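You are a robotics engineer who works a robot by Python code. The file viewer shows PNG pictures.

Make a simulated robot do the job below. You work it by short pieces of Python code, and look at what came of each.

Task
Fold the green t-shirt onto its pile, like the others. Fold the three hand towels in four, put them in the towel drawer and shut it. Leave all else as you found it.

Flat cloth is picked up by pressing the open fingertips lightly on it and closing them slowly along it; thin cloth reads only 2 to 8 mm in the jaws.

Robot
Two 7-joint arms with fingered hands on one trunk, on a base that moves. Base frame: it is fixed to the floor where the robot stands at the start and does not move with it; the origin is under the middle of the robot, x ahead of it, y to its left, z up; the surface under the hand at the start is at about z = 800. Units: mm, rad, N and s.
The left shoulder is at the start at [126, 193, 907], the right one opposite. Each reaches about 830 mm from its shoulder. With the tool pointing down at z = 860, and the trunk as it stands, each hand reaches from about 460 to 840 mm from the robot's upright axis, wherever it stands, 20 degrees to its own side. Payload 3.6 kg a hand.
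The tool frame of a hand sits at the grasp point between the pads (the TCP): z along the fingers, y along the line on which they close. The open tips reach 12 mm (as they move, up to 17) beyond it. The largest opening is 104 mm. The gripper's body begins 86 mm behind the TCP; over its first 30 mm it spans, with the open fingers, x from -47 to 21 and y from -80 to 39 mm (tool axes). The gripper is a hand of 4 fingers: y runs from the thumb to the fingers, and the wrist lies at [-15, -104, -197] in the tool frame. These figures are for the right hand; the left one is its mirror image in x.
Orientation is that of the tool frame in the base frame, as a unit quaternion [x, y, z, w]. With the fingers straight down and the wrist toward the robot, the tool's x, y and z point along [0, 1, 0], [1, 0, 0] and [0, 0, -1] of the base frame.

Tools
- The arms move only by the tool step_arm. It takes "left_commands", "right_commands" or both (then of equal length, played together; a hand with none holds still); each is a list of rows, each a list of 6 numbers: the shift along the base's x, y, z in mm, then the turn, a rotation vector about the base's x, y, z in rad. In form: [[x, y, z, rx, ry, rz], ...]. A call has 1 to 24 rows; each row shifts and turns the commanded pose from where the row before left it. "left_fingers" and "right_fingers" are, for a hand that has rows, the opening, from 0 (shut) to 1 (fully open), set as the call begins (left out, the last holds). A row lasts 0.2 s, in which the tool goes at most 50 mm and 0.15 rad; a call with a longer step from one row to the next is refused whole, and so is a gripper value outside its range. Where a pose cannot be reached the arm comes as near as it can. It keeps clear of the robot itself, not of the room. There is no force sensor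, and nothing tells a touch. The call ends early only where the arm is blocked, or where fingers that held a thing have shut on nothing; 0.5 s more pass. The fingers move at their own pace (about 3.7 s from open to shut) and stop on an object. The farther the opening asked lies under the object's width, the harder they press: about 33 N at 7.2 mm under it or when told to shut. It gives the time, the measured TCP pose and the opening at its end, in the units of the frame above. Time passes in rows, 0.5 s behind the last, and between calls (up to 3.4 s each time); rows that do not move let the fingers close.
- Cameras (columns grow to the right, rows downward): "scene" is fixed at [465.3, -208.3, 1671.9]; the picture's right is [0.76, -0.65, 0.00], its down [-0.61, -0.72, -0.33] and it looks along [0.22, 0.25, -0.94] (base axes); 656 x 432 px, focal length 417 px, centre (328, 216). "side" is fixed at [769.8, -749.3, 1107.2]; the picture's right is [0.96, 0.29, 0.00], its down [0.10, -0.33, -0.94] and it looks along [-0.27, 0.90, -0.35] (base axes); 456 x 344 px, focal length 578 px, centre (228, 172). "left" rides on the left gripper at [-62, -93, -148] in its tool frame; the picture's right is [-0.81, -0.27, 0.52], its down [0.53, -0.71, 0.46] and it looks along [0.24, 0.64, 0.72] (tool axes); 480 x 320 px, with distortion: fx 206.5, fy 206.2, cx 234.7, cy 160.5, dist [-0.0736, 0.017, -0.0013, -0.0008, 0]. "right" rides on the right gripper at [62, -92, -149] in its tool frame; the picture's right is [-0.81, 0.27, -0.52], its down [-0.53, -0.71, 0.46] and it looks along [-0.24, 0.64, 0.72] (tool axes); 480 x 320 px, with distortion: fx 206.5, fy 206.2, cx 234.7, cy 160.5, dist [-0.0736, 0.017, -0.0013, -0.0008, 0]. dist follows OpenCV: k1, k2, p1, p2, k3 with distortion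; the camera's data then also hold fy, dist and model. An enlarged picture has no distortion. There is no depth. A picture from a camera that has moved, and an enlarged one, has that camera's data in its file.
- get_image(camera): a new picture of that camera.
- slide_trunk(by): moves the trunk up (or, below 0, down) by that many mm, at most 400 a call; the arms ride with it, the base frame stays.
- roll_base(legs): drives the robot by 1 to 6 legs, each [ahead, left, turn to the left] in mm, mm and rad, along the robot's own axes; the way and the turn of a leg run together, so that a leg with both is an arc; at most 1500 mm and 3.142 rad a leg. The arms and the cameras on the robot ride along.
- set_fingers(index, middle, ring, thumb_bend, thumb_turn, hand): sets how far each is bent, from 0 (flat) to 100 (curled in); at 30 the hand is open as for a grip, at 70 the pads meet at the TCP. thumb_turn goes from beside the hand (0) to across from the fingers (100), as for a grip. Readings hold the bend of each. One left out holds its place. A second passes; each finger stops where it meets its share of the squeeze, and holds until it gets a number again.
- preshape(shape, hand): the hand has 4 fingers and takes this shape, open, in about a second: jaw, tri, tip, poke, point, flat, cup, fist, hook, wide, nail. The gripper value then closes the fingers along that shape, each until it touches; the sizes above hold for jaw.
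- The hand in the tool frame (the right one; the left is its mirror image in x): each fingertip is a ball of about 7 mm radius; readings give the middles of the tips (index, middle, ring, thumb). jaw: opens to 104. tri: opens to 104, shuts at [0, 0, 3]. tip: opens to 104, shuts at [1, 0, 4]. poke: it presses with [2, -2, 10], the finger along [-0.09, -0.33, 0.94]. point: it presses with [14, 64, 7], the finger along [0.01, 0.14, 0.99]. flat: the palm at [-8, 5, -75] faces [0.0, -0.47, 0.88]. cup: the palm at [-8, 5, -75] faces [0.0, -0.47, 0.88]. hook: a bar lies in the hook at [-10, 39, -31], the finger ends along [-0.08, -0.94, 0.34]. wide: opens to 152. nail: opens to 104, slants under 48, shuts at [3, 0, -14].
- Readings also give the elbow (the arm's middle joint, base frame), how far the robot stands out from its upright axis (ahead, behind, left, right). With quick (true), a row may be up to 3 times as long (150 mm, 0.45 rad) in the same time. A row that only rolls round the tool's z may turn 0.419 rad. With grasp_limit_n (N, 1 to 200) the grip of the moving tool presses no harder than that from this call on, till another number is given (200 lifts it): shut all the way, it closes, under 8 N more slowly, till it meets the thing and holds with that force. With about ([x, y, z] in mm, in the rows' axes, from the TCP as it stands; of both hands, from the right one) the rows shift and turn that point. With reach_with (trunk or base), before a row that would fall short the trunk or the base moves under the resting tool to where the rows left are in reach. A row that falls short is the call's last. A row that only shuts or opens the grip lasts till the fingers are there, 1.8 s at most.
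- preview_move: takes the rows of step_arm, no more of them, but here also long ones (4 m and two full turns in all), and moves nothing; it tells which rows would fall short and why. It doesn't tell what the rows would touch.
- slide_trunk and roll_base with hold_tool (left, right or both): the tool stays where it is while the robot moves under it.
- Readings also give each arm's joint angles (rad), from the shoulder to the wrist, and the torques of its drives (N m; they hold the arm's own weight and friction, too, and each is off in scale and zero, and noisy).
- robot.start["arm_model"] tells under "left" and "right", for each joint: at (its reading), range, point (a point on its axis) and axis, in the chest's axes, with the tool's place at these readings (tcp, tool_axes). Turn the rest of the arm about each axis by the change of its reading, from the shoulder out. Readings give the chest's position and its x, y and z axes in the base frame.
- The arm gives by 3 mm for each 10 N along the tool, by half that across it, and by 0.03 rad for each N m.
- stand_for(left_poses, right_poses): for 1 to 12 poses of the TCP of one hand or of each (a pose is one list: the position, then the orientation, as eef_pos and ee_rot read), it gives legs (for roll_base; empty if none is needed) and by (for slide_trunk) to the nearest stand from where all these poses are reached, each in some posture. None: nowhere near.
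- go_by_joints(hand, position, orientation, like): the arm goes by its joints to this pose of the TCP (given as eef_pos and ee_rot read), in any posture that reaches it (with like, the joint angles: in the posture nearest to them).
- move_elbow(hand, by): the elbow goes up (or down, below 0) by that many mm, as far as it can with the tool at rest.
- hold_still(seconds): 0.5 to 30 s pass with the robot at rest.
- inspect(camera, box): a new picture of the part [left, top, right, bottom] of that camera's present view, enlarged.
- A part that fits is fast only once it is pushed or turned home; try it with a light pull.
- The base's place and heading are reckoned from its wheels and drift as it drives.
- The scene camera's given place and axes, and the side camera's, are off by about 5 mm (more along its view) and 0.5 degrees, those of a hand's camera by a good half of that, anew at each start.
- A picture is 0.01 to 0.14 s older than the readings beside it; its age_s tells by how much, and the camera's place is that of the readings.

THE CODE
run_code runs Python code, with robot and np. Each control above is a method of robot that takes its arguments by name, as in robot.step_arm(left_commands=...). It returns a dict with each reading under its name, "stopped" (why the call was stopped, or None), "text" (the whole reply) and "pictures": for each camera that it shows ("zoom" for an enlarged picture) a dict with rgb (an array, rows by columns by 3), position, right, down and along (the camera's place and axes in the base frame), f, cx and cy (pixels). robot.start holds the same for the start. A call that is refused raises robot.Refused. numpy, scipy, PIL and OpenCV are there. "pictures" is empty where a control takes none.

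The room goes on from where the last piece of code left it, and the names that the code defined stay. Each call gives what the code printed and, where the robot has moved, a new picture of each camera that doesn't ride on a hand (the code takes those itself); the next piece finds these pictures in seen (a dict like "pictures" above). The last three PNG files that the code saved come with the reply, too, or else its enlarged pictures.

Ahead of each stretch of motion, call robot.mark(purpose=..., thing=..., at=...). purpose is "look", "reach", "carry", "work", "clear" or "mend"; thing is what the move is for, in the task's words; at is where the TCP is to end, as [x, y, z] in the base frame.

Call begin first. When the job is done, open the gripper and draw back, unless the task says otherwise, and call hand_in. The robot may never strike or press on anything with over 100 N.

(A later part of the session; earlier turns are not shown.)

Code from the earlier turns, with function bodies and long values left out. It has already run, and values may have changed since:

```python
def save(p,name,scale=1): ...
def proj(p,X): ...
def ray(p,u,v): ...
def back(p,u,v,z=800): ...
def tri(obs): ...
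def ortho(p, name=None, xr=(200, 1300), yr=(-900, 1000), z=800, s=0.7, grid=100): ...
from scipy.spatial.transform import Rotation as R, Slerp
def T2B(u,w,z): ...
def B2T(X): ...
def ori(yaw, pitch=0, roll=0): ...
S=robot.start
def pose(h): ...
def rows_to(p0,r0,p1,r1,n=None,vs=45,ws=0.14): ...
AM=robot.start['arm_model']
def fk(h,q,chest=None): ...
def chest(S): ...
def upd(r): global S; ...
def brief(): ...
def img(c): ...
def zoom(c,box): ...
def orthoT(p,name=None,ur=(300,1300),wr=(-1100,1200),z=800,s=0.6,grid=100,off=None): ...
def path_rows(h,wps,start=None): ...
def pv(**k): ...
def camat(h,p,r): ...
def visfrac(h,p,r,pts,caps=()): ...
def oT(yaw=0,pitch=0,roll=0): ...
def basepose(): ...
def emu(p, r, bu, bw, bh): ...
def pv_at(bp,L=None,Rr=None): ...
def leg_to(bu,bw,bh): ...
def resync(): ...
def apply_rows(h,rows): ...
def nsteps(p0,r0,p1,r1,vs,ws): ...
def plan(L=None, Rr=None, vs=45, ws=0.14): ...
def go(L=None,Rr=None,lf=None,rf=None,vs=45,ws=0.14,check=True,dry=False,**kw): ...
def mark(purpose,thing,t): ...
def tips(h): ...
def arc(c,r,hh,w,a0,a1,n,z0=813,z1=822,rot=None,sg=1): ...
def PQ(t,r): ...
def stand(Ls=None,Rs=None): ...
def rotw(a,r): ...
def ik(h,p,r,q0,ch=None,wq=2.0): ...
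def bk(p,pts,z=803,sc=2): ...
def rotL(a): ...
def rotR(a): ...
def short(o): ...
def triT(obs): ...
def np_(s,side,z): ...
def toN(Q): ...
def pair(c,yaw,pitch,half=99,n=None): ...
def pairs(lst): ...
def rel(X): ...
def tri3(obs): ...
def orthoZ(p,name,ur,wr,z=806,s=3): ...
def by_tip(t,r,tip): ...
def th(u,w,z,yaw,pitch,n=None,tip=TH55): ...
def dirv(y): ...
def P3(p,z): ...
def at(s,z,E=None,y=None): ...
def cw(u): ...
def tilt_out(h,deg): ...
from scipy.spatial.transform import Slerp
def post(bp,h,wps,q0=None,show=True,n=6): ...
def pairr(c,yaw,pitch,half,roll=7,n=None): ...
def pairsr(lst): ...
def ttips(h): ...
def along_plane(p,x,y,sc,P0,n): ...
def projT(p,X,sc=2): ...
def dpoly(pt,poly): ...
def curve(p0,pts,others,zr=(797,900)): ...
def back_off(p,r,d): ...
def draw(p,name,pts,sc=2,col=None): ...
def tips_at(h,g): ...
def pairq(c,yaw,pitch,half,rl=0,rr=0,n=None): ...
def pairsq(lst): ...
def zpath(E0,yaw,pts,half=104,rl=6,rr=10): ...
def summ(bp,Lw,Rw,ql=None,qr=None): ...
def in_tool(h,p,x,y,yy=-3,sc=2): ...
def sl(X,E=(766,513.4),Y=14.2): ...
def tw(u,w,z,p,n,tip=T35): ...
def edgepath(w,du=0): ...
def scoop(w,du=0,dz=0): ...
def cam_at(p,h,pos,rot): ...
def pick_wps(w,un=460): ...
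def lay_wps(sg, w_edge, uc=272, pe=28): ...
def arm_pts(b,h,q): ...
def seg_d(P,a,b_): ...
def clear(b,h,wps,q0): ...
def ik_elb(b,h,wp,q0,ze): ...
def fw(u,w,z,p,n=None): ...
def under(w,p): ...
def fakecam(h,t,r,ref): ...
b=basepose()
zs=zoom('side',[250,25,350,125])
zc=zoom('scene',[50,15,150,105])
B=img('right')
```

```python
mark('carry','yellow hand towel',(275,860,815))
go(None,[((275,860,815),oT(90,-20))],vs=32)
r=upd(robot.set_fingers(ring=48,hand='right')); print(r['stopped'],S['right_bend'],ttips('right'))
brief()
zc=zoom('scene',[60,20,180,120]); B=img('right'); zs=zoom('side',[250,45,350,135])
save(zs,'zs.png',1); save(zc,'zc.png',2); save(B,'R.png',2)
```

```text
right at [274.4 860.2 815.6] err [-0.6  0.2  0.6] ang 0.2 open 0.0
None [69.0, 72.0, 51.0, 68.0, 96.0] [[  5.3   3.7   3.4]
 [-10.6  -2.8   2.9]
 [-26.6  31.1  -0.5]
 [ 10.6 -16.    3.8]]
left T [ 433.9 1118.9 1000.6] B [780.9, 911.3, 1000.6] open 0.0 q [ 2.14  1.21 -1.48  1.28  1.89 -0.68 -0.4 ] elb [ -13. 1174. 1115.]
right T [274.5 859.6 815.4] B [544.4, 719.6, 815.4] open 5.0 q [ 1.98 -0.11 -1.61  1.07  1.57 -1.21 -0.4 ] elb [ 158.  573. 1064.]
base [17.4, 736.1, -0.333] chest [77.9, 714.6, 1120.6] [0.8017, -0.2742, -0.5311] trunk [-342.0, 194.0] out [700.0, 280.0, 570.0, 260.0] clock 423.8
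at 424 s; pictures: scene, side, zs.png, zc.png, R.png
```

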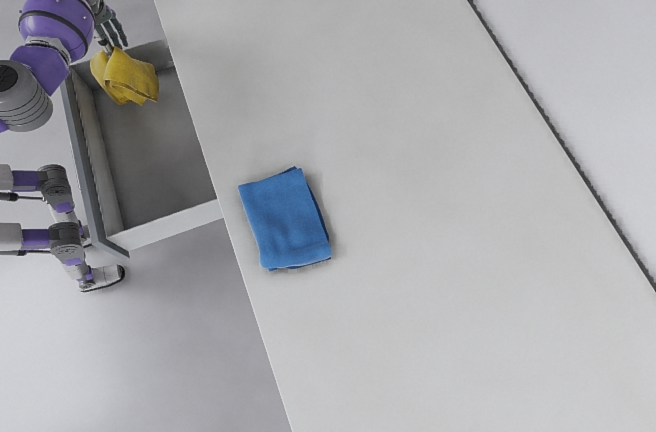

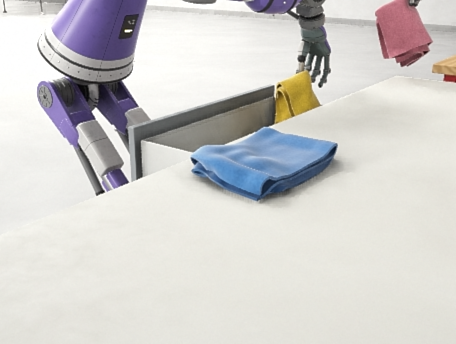

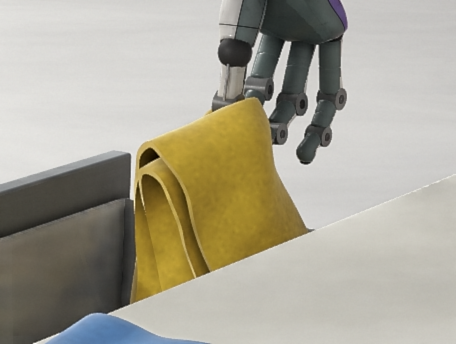

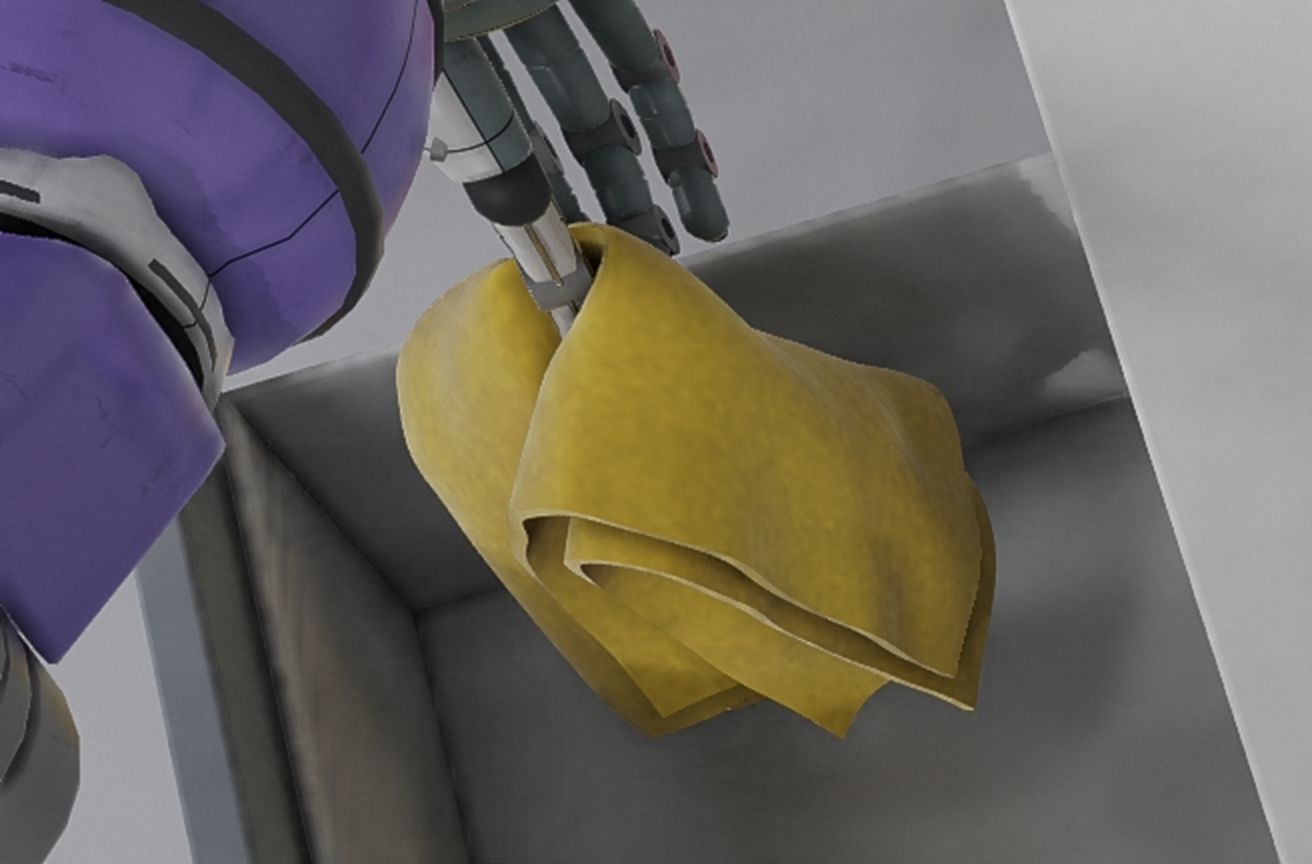

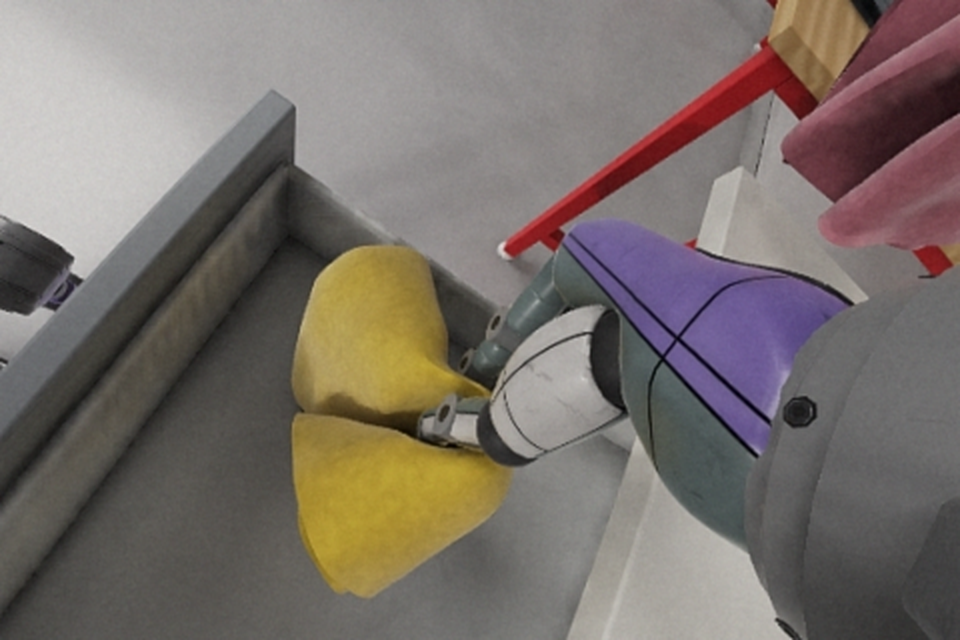

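```python
b=basepose()
for y0 in (115,105):
    wps=[((272,690,815),oT(100,-20)),((268,520,810),oT(y0,-20)),((268,505,775),oT(y0,-22)),((268,535,735),oT(y0,-28)),((268,565,690),oT(y0,-32)),((268,590,655),oT(y0-12,-35)),((268,598,648),oT(95,-35))]
    o,q=post(b,'right',wps); print(clear(b,'right',wps,None)[0])
    go(None,wps,dry=True)
# shape now
for nm,o in {'ring foldend':[(zc,520,515),(B,297,420)],}.items(): print(nm,triT(o))
print(bk(zc,[(665,715),(655,738),(843,738),(972,710),(955,677)],z=660))
```

```text
r [272 690 815] res 0.0 q [ 1.98  0.41 -1.6   1.55  1.61 -1.24 -0.63] marg 0.77 elbz 1065
   r [268 520 810] res 0.0 q [ 1.96  0.82 -1.58  1.67  1.72 -1.33 -1.2 ] marg 0.68 elbz 1070
   r [268 505 775] res 0.0 q [ 1.91  0.83 -1.62  1.65  1.65 -1.28 -1.22] marg 0.73 elbz 1057
   r [268 535 735] res 0.0 q [ 1.87  0.71 -1.69  1.63  1.49 -1.22 -1.08] marg 0.78 elbz 1040
   r [268 565 690] res 0.0 q [ 1.81  0.57 -1.74  1.55  1.37 -1.18 -0.98] marg 0.82 elbz 1017
   r [268 590 655] res 0.0 q [ 1.75  0.44 -1.76  1.41  1.29 -1.15 -0.73] marg 0.80 elbz 994
   r [268 598 648] res 0.0 q [ 1.73  0.41 -1.75  1.36  1.28 -1.15 -0.61] marg 0.81 elbz 988
['134tab10', '135tab11', '119rw11', '105tab9', '98tab9', '86tab7', '81tab7']
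16 ['every row is in reach']
   r [272 690 815] res 0.0 q [ 1.98  0.41 -1.6   1.55  1.61 -1.24 -0.63] marg 0.77 elbz 1065
   r [268 520 810] res 0.0 q [ 1.96  0.84 -1.58  1.69  1.7  -1.28 -1.02] marg 0.72 elbz 1070
   r [268 505 775] res 0.0 q [ 1.91  0.84 -1.62  1.66  1.63 -1.23 -1.05] marg 0.77 elbz 1058
   r [268 535 735] res 0.0 q [ 1.87  0.71 -1.69  1.63  1.48 -1.2  -0.9 ] marg 0.81 elbz 1041
   r [268 565 690] res 0.0 q [ 1.81  0.57 -1.75  1.53  1.37 -1.16 -0.81] marg 0.82 elbz 1018
   r [268 590 655] res 0.0 q [ 1.75  0.44 -1.76  1.39  1.3  -1.14 -0.58] marg 0.80 elbz 995
   r [268 598 648] res 0.0 q [ 1.74  0.41 -1.77  1.36  1.29 -1.14 -0.61] marg 0.80 elbz 991
['134tab10', '137tab10', '118rw11', '105tab9', '96tab9', '81tab7', '81tab7']
16 ['every row is in reach']
ring foldend (array([218.4, 817.8, 769.3]), array([0.3, 0.3]))
[[212.8 825.8 660. ]
 [207.9 818.1 660. ]
 [265.5 795.7 660. ]
 [307.6 791.  660. ]
 [305.3 805.6 660. ]]
at 424 s; pictures: scene, side
```

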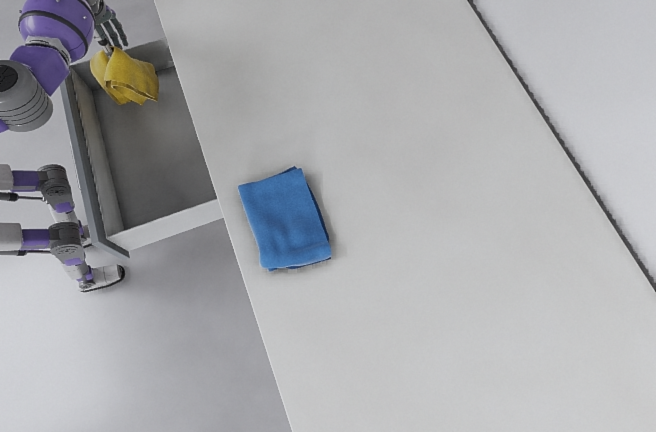

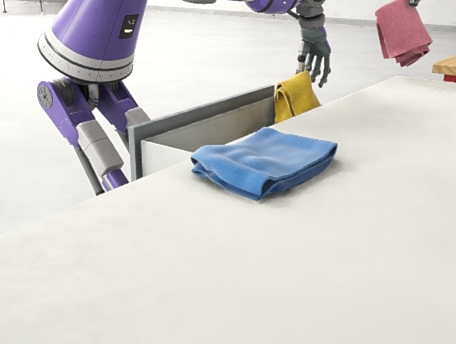

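```python
mark('carry','yellow hand towel',(266,572,688))
wps=[((272,690,817),oT(106,-20)),((268,545,812),oT(122,-20),4),((268,508,800),oT(125,-20),2),((268,505,775),oT(125,-22),2),((268,535,738),oT(125,-27),3),((266,572,688),oT(122,-32),4)]
o,q=post(basepose(),'right',wps)
go(None,wps,vs=36)
brief()
zc=zoom('scene',[80,100,230,250]); B=img('right')
save(zc,'zc.png',2); save(B,'R.png',2)
```

```text
r [272 690 817] res 0.0 q [ 1.98  0.4  -1.59  1.53  1.64 -1.27 -0.74] marg 0.74 elbz 1065
   r [268 545 812] res 0.0 q [ 1.96  0.75 -1.58  1.66  1.72 -1.36 -1.26] marg 0.65 elbz 1068
   r [268 508 800] res 0.0 q [ 1.94  0.83 -1.58  1.64  1.73 -1.37 -1.4 ] marg 0.64 elbz 1065
   r [268 505 775] res 0.0 q [ 1.91  0.82 -1.61  1.64  1.67 -1.32 -1.39] marg 0.68 elbz 1056
   r [268 535 738] res 0.0 q [ 1.87  0.71 -1.67  1.63  1.52 -1.26 -1.26] marg 0.75 elbz 1040
   r [266 572 688] res 0.0 q [ 1.8   0.56 -1.74  1.56  1.36 -1.19 -1.08] marg 0.82 elbz 1013
right at [265.2 571.9 688.7] err [-0.8 -0.1  0.7] ang 0.4 open 4.8
left T [ 433.5 1118.9 1000.2] B [780.6, 911.4, 1000.2] open 0.0 q [ 2.15  1.21 -1.48  1.28  1.89 -0.68 -0.4 ] elb [ -13. 1175. 1114.]
right T [265.2 571.9 688.7] B [440.1, 451.3, 688.7] open 4.8 q [ 1.8   0.56 -1.73  1.56  1.36 -1.2  -1.08] elb [ 119.  369. 1014.]
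base [17.4, 736.1, -0.333] chest [77.9, 714.6, 1120.1] [0.8015, -0.2741, -0.5315] trunk [-342.0, 194.0] out [700.0, 280.0, 570.0, 400.0] clock 429.1
at 429 s; pictures: scene, side, zc.png, R.png
```

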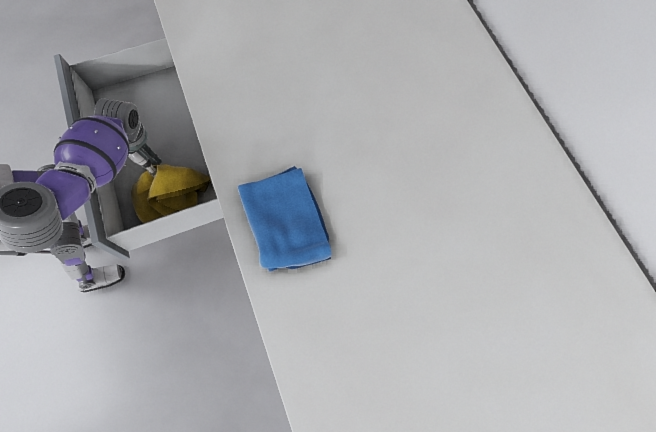

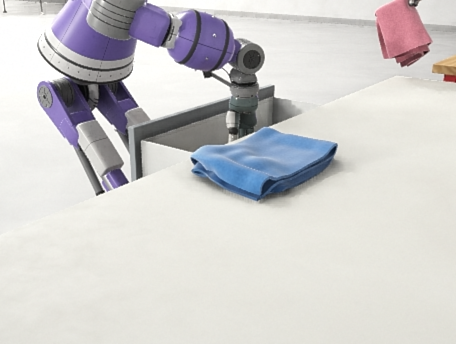

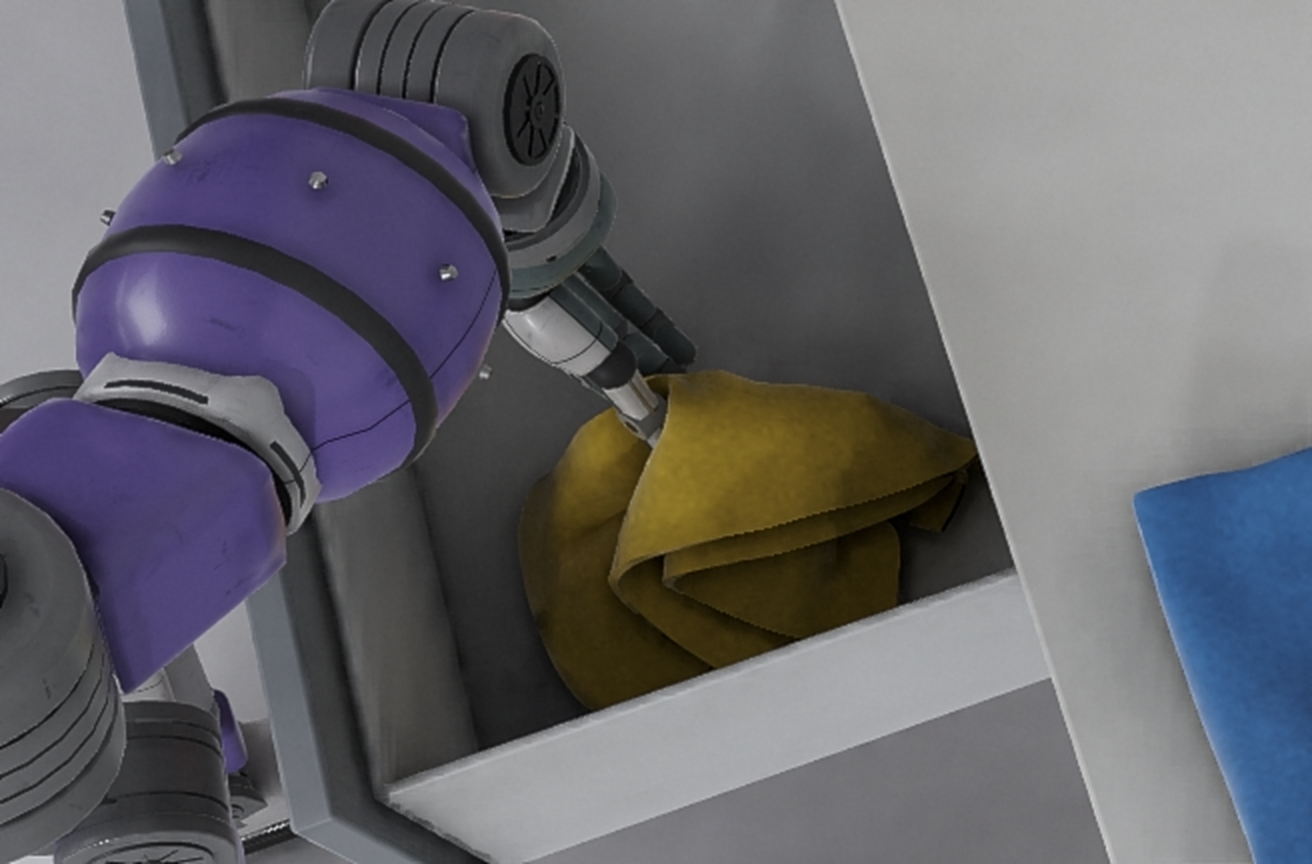

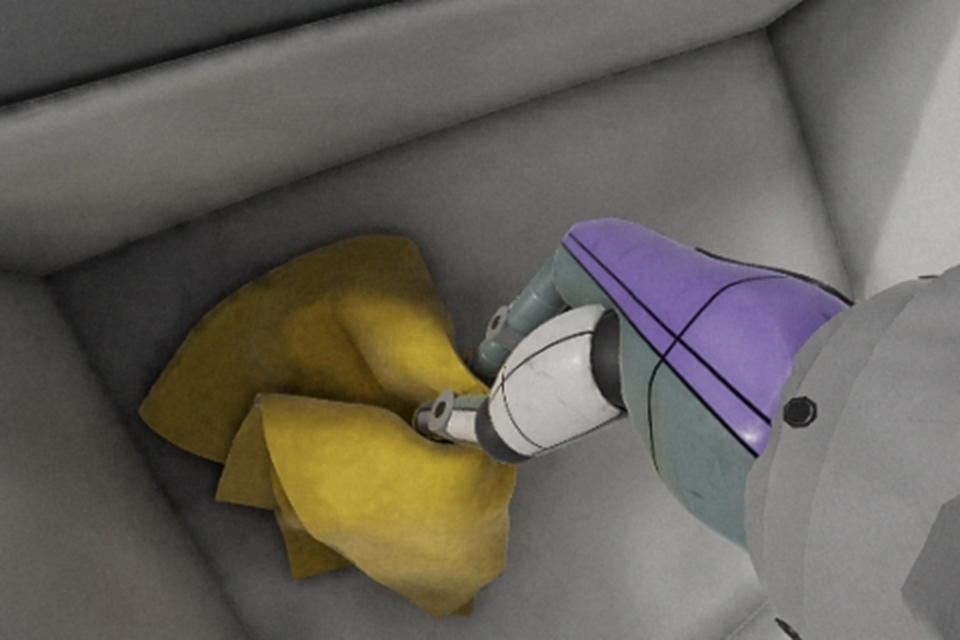

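```python
for nm,o in {'F':[(zc,612,580),(B,260,397)],'c4':[(zc,978,455),(B,437,615)],'c3':[(zc,945,528),(B,468,613)],'idx foldend':[(zc,535,490),(B,405,238)]}.items(): print(nm,triT(o))
print(bk(B,[(140,412),(218,500),(295,577),(440,615),(405,238)],z=630))
print(bk(B,[(47,280),(768,28),(250,630)],z=618))
b=basepose()
def rz(r,a): return r*R.from_euler('z',-a,degrees=True)
for p,a in [(-45,30),(-45,45),(-55,30),(-55,45),(-65,30),(-65,45),(-45,60)]:
    wp=((255,610,665),rz(oT(90,p),a)); o,q=post(b,'right',[wp],show=False); print(p,a,np.round(o,2),np.round(q,2),clear(b,'right',[wp],None)[0], B2T(wp[1].apply([0,-1,0])).round(2))
print(np.round(AM['right']['range'],2))
```

```text
F (array([222.3, 494.4, 678.4]), array([2.7, 2.7]))
c4 (array([383.3, 512.4, 641.2]), array([0.9, 0.9]))
c3 (array([370.8, 506.9, 644.3]), array([26., 26.]))
idx foldend (array([176.1, 595.1, 602.5]), array([2.6, 2.6]))
[[209.  431.5 630. ]
 [266.5 442.5 630. ]
 [324.1 455.5 630. ]
 [392.3 511.9 630. ]
 [182.  590.2 630. ]]
[[130.1 417.8 618. ]
 [128.4 966.  618. ]
 [344.1 417.2 618. ]]
-45 30 [[1.0000e-02 5.1000e-01 9.8587e+02]] [ 1.74  0.13 -1.78  0.98  1.5  -1.5  -1.07] ['50tab6'] [ 0.5  -0.61  0.61]
-45 45 [[3.0000e-02 3.8000e-01 9.7807e+02]] [ 1.72 -0.01 -1.79  0.69  1.57 -1.63 -1.41] ['27tab6'] [ 0.71 -0.5   0.5 ]
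-55 30 [[2.0000e-02 3.9000e-01 9.7865e+02]] [ 1.72 -0.01 -1.84  0.78  1.46 -1.59 -1.05] ['41tab6'] [ 0.5  -0.5   0.71]
-55 45 [[8.5000e-01 1.3000e-01 9.6504e+02]] [ 1.64 -0.27 -1.87  0.23  1.49 -1.7  -1.54] ['17tab6'] [ 0.71 -0.41  0.58]
-65 30 [[1.0000e-01 1.8000e-01 9.6434e+02]] [ 1.65 -0.22 -1.91  0.42  1.39 -1.67 -1.14] ['31tab6'] [ 0.5  -0.37  0.78]
-65 45 [[1.5680e+01 7.0000e-02 9.5869e+02]] [ 1.61 -0.33 -1.92  0.2   1.42 -1.74 -1.47] ['28tab6'] [ 0.71 -0.3   0.64]
-45 60 [[4.1200e+00 1.4000e-01 9.6721e+02]] [ 1.65 -0.26 -1.84  0.2   1.56 -1.76 -1.87] ['11tab6'] [ 0.87 -0.35  0.35]
[[-1.15  2.97]
 [-0.4   2.57]
 [-2.57  2.57]
 [ 0.03  2.51]
 [-2.86  2.86]
 [-2.01  2.01]
 [-3.    3.  ]]
at 429 s; pictures: none, as the robot has not moved
```

```python
r1=rz(oT(90,-42),38)
wps=[((256,584,660),r1,4)]
print(clear(basepose(),'right',wps,None)[0])
go(None,wps)
mark('clear','yellow hand towel',(262,584,662))
go(None,[((262,584,662),r1,9)],rf=0.55)
print(tips('right').round())
zc=zoom('scene',[80,100,230,250]); B=img('right')
save(zc,'zc.png',2); save(B,'R.png',2)
```

```text
['36tab6']
right at [255.6 585.4 663. ] err [-0.4  1.4  3. ] ang 0.5 open 4.5
right at [260.5 583.7 665.9] err [-1.5 -0.3  3.9] ang 0.2 open 58.2
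[[233. 599. 647.]
 [248. 607. 641.]
 [260. 617. 637.]
 [283. 559. 684.]]
at 435 s; pictures: scene, side, zc.png, R.png
```

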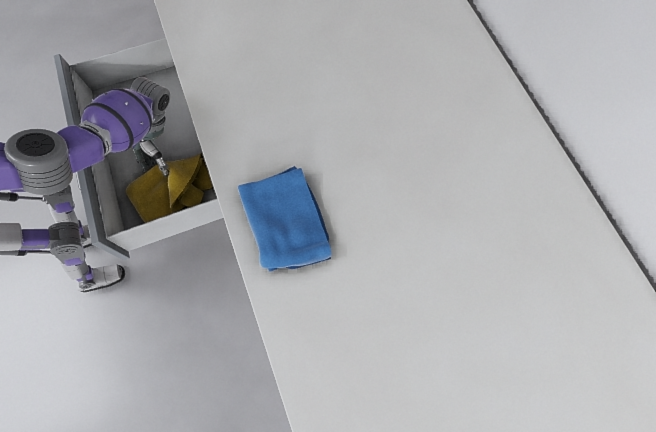

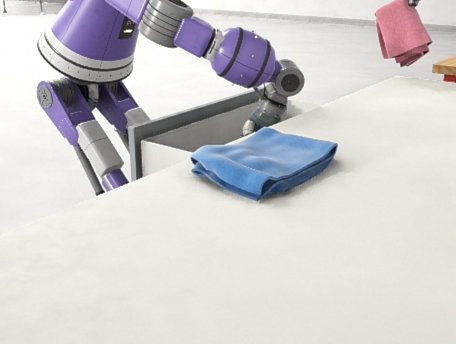

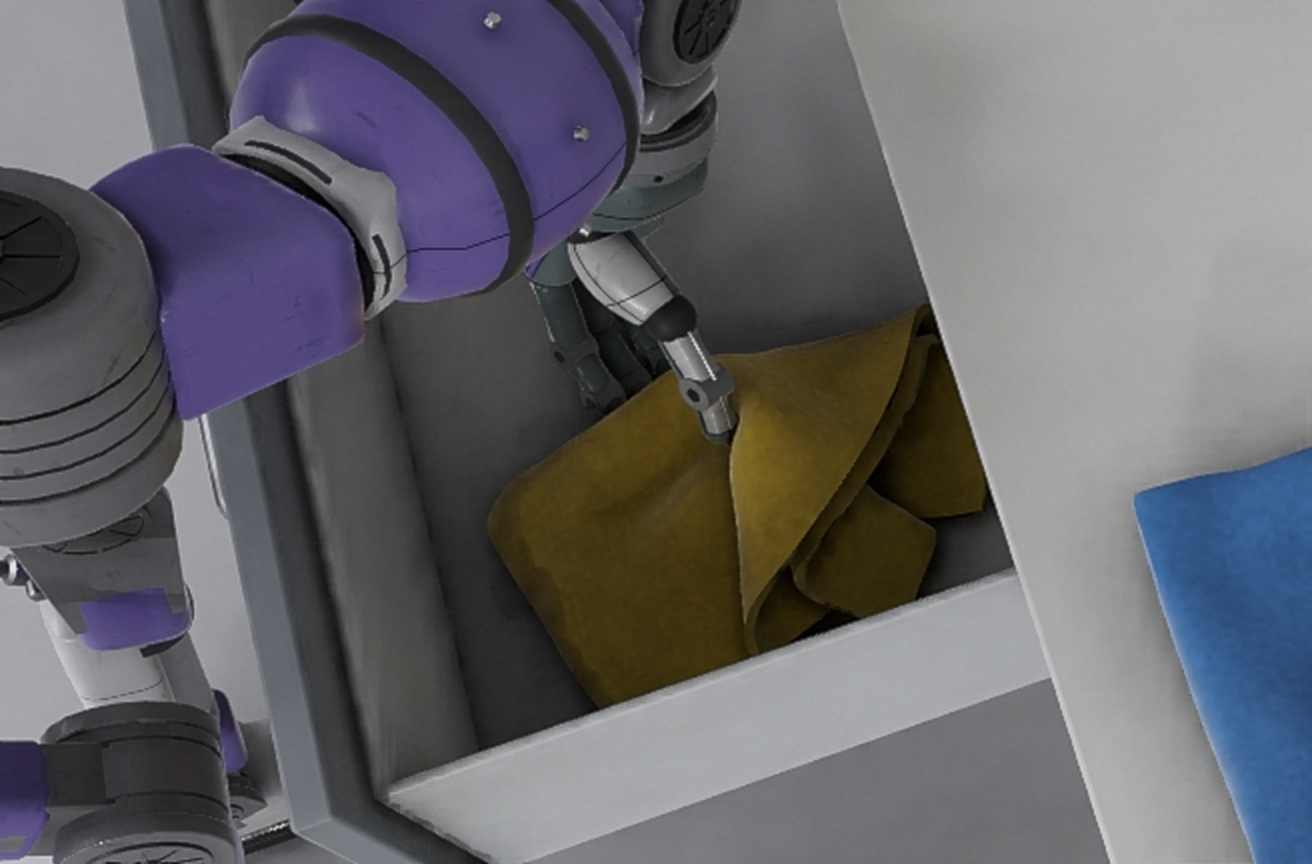

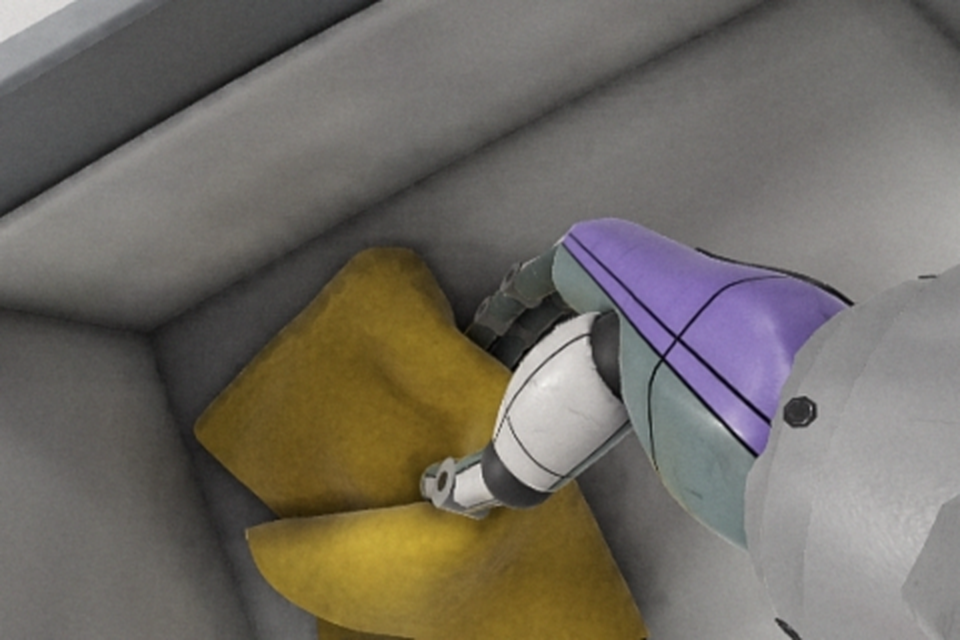

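```python
def bright(p,name,sc=2,g=0.6):
    a=(np.asarray(p['rgb'])/255.)**g*255; q=dict(p); q['rgb']=a; save(q,name,sc)
zc2=zoom('scene',[140,140,240,225]); bright(zc2,'zc2.png')
zb=zoom('right',[60,170,340,320]); bright(zb,'zb.png')
print(triT([(zc,750,650),(B,247,532)]))
print(bk(zc,[(920,310),(985,510),(935,530),(870,490),(915,600),(490,520)],z=632)+[2,13,0])
print(bk(B,[(197,430),(385,248),(152,332)],z=628))
```

```text
(array([264.1, 453.3, 648.7]), array([2.3, 2.3]))
[[379.6 615.8 632. ]
 [380.  502.6 632. ]
 [355.3 501.2 632. ]
 [332.2 532.1 632. ]
 [337.2 470.5 632. ]
 [161.9 581.9 632. ]]
[[201.5 432.9 628. ]
 [159.2 578.8 628. ]
 [132.3 426.5 628. ]]
at 435 s; pictures: zc2.png, zb.png
```

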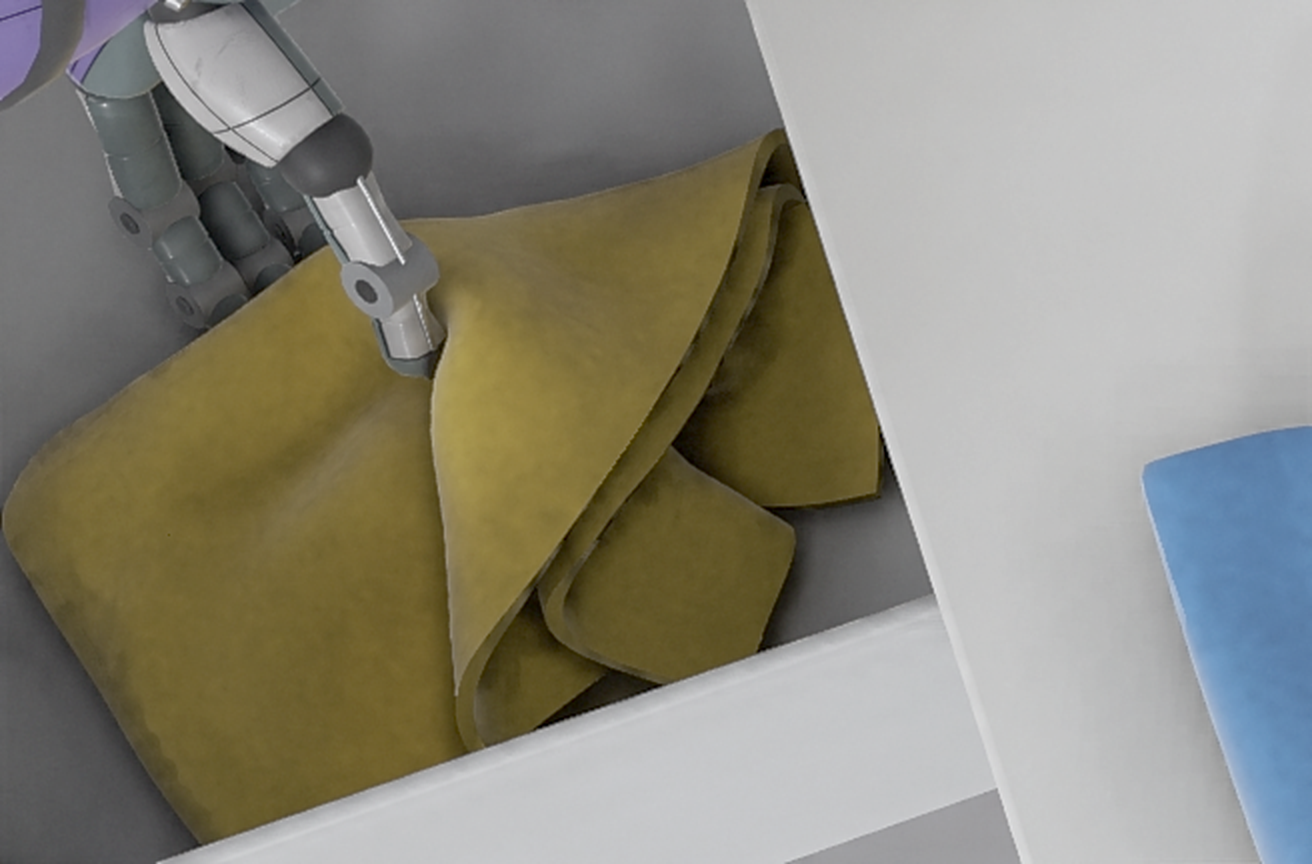

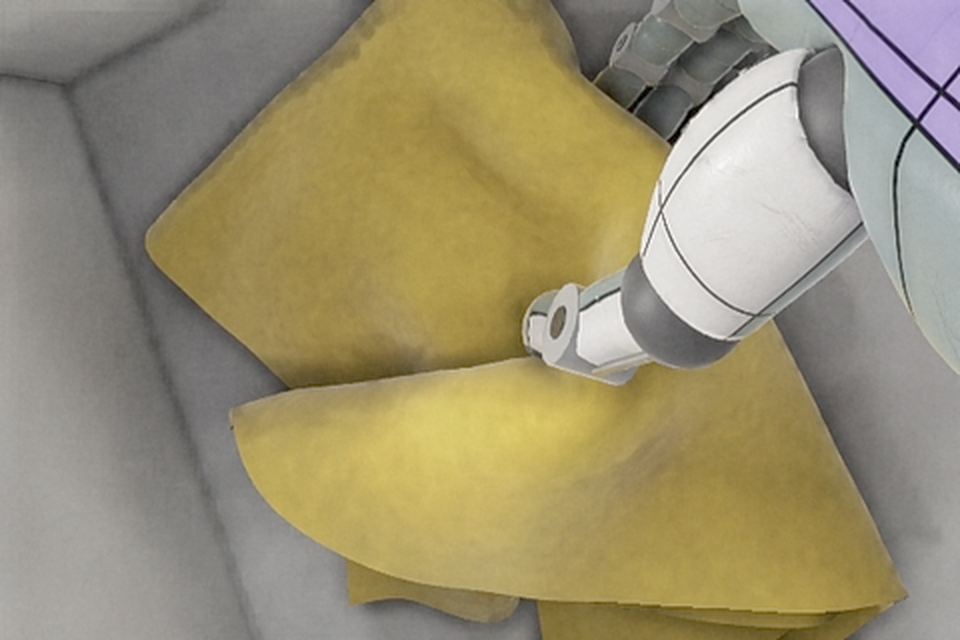

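```python
def sh(p,du=2,dw=13,dz=0):
    q=dict(p); q['position']=np.array(p['position'],float)+T2B(du,dw,dz); return q
s2=sh(zc2)
for nm,o in {'F':[(s2,778,135),(zb,905,597)],'loop':[(s2,462,715),(zb,232,412)],'loop2':[(s2,470,745),(zb,232,425)],'thumb':[(s2,415,355),(zb,548,330)],'cA':[(s2,793,530),(zb,517,612)],'idx end':[(s2,8,520),(B,385,248)]}.items(): print(nm,triT(o))
print(bk(zb,[(350,603),(517,612),(540,620),(148,240),(290,387)],z=624))
print(bk(s2,[(793,530),(757,648),(672,448),(660,683),(605,672),(540,725),(878,492),(745,505)],z=628))
# side edge of the top layer: match along epipolar lines
e1=np.array([(755,165),(740,230),(715,300),(680,360),(635,435),(590,495),(545,560),(500,620),(468,665),(457,700)],float)
e2=np.array([(905,597),(830,607),(740,607),(640,603),(540,598),(450,590),(380,573),(310,542),(265,500),(240,455),(232,415)],float)
e2f=np.array([np.interp(np.linspace(0,10,200),range(11),e2[:,k]) for k in (0,1)]).T
for a in e1:
    best=min((triT([(s2,*a),(zb,*c)]) for c in e2f),key=lambda t:t[1][0]); print(a,best)
```

```text
F (array([386.4, 603.2, 654.6]), array([1., 1.]))
loop (array([267. , 465.6, 664.2]), array([1.1, 1.1]))
loop2 (array([267.9, 459.8, 658.8]), array([1.1, 1.1]))
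thumb (array([285.3, 558. , 681.5]), array([0.1, 0.1]))
cA (array([355.8, 501.1, 632.2]), array([0.6, 0.6]))
idx end (array([161.4, 579.2, 632.2]), array([0.1, 0.1]))
[[334.7 450.5 624. ]
 [359.7 497.7 624. ]
 [364.7 503.2 624. ]
 [198.6 429.3 624. ]
 [267.4 457.6 624. ]]
[[354.7 502.9 628. ]
 [336.7 473.7 628. ]
 [330.8 537.8 628. ]
 [310.3 473.3 628. ]
 [297.6 481.6 628. ]
 [277.9 473.3 628. ]
 [378.8 505.3 628. ]
 [344.7 514.6 628. ]]
[755. 165.] (array([378.7, 591.4, 661.8]), array([0.1, 0.1]))
[740. 230.] (array([370. , 573.4, 663.1]), array([0.1, 0.1]))
[715. 300.] (array([358.7, 554. , 666. ]), array([0.2, 0.2]))
[680. 360.] (array([346.8, 537.9, 671.2]), array([0.3, 0.3]))
[635. 435.] (array([331.5, 517.6, 678.1]), array([0., 0.]))
[590. 495.] (array([317.6, 502.5, 683.6]), array([0., 0.]))
[545. 560.] (array([302.7, 488.5, 685. ]), array([0.1, 0.1]))
[500. 620.] (array([287.7, 478.3, 682.2]), array([0.1, 0.1]))
[468. 665.] (array([275.9, 472.2, 676.4]), array([0.1, 0.1]))
[457. 700.] (array([269.2, 467.8, 668.8]), array([0.1, 0.1]))
at 435 s; pictures: none, as the robot has not moved
```

```python
print('nose outline (scene)'); 
for px,zz in [((5,515),632),((20,465),636),((60,420),638),((130,378),642),((200,335),648),((270,290),652),((330,250),655),((480,215),655)]:
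    print(px,bk(s2,[px],z=zz)[0])
print('side edge',bk(s2,[(30,580),(100,700),(200,840)],z=630))
print('B outline',bk(B,[(365,250),(410,250),(435,285),(455,325),(500,362)],z=638))
print(ttips('right'),S['right_bend'])
```

```text
nose outline (scene)
(5, 515) [161. 581. 632.]
(20, 465) [169.2 591.5 636. ]
(60, 420) [182.5 599.4 638. ]
(130, 378) [203.8 602.3 642. ]
(200, 335) [225.7 604.3 648. ]
(270, 290) [247.2 608.  652. ]
(330, 250) [265.6 612.  655. ]
(480, 215) [305.3 607.6 655. ]
side edge [[162.6 561.2 630. ]
 [172.5 521.  630. ]
 [188.2 473.3 630. ]]
B outline [[159.3 569.2 638. ]
 [172.4 591.6 638. ]
 [197.2 594.6 638. ]
 [222.  593.9 638. ]
 [250.5 605.2 638. ]]
[[  6.5  35.9   3.8]
 [-10.8  34.7   3.6]
 [-26.8  35.7  -0.5]
 [  0.4 -37.7   3. ]] [47.0, 48.0, 48.0, 47.0, 100.0]
at 435 s; pictures: none, as the robot has not moved
```

```python
IX=(6.5,35.9,3.8)
r2=oT(98,-35); rm=Slerp([0,1],R.concatenate([r1,r2]))(0.5)
wps=[by_tip((218,592,636),rm,IX)+(4,),by_tip((190,588,628.5),r2,IX)+(4,)]
print([np.round(w[0]) for w in wps],clear(basepose(),'right',wps,None)[0])
for wp in wps: print([np.round(np.array(wp[0])+B2T(wp[1].apply(t))) for t in ttips('right')])
mark('mend','yellow hand towel',wps[-1][0])
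go(None,wps)
print(tips('right').round(1))
zc=zoom('scene',[100,130,240,235]); B=img('right'); bright(zc,'zc.png'); bright(B,'R.png')
```

```text
[array([237., 570., 658.]), array([200., 562., 652.])] ['84tab6', '42panel8']
[array([218., 592., 636.]), array([234., 597., 633.]), array([249., 605., 632.]), array([251., 541., 678.])]
[array([190., 588., 628.]), array([207., 590., 629.]), array([223., 595., 632.]), array([204., 530., 671.])]
right at [201.8 565.5 658.5] err [1.6 3.6 6.3] ang 1.1 open 56.0
[[192.6 589.6 636.3]
 [209.2 593.4 636.1]
 [224.5 600.9 635.7]
 [205.6 533.  677.3]]
at 437 s; pictures: scene, side, zc.png, R.png
```

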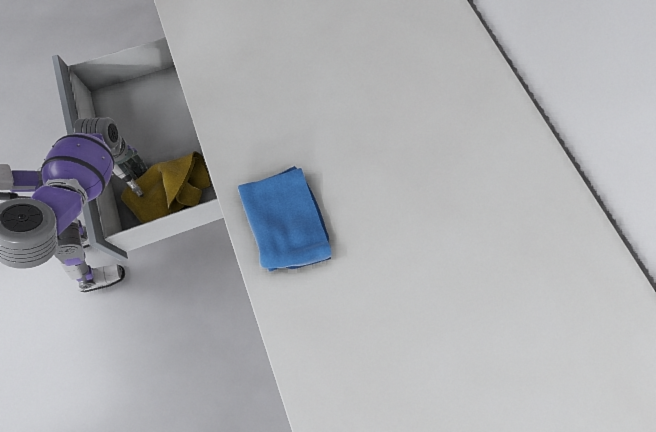

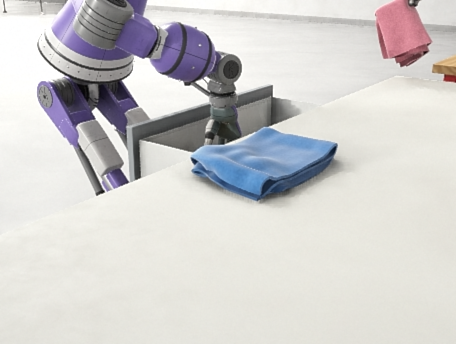

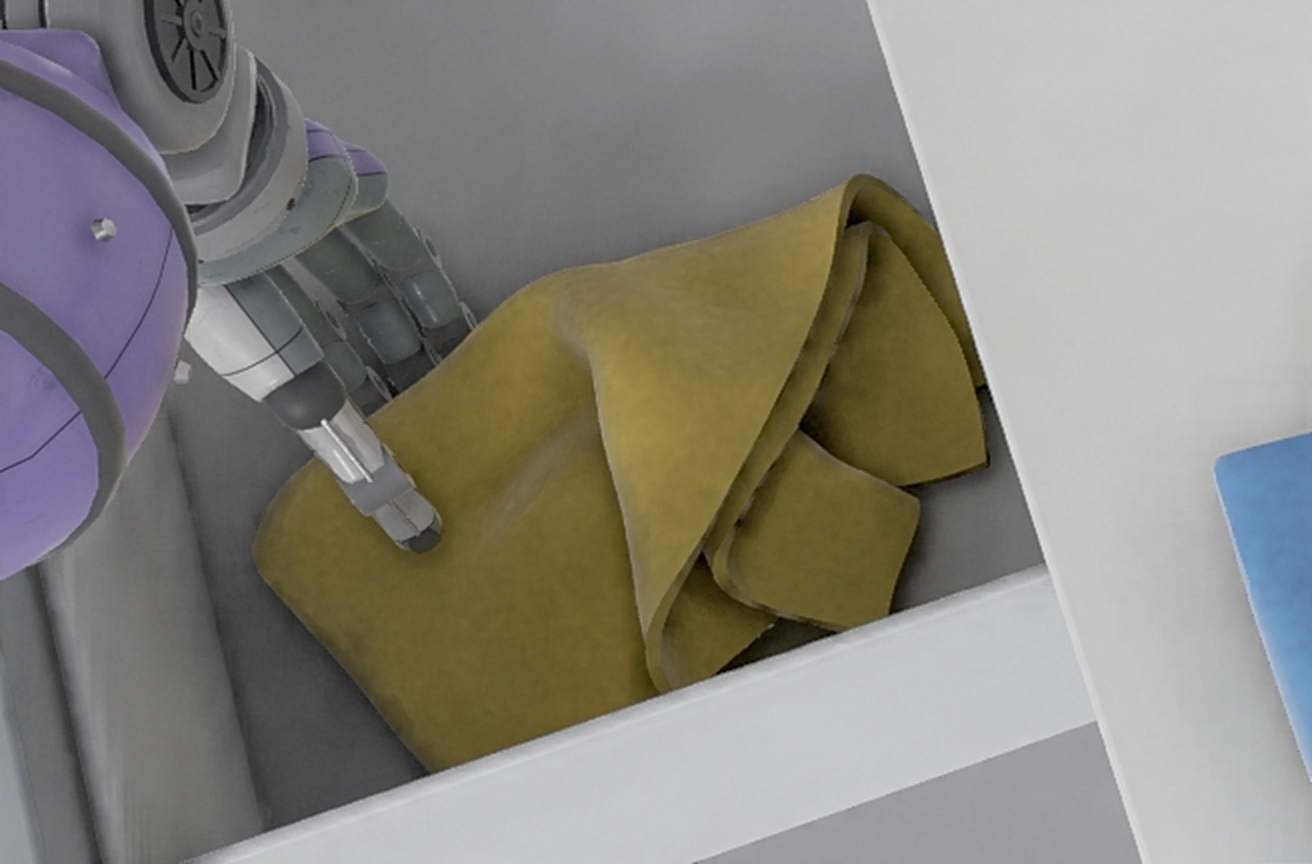

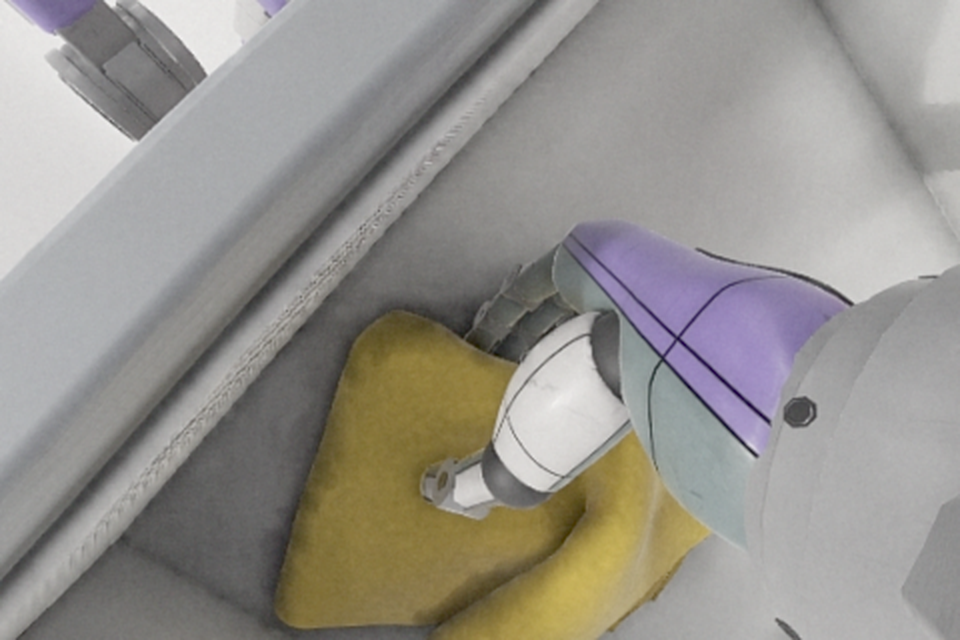

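```python
r2=oT(98,-35)
w0=by_tip((192,589,637),r2,(6.5,33,3.8))+(1,)
w1=by_tip((191,584,638.5),r2,(6.3,15,4))+(7,)
mark('mend','yellow hand towel',w1[0])
go(None,[w0,w1],rf=0.15)
print(tips('right').round(1),S['right_bend'],ttips('right'))
zc=zoom('scene',[110,150,200,225]); B=img('right'); bright(zc,'zc.png'); bright(B,'R.png')
```

```text
right at [197.2 575.5 651.2] err [-1.4  0.5  0.8] ang 0.3 open 9.5
[[191.2 580.9 642.1]
 [206.8 584.2 641.7]
 [224.3 582.4 648.2]
 [199.1 560.9 657.6]] [67.0, 67.0, 70.0, 64.0, 100.0] [[  5.2  10.3   3.9]
 [-10.7  11.4   3.5]
 [-27.8   4.2   0.6]
 [  0.2 -15.7   3.3]]
at 439 s; pictures: scene, side, zc.png, R.png
```

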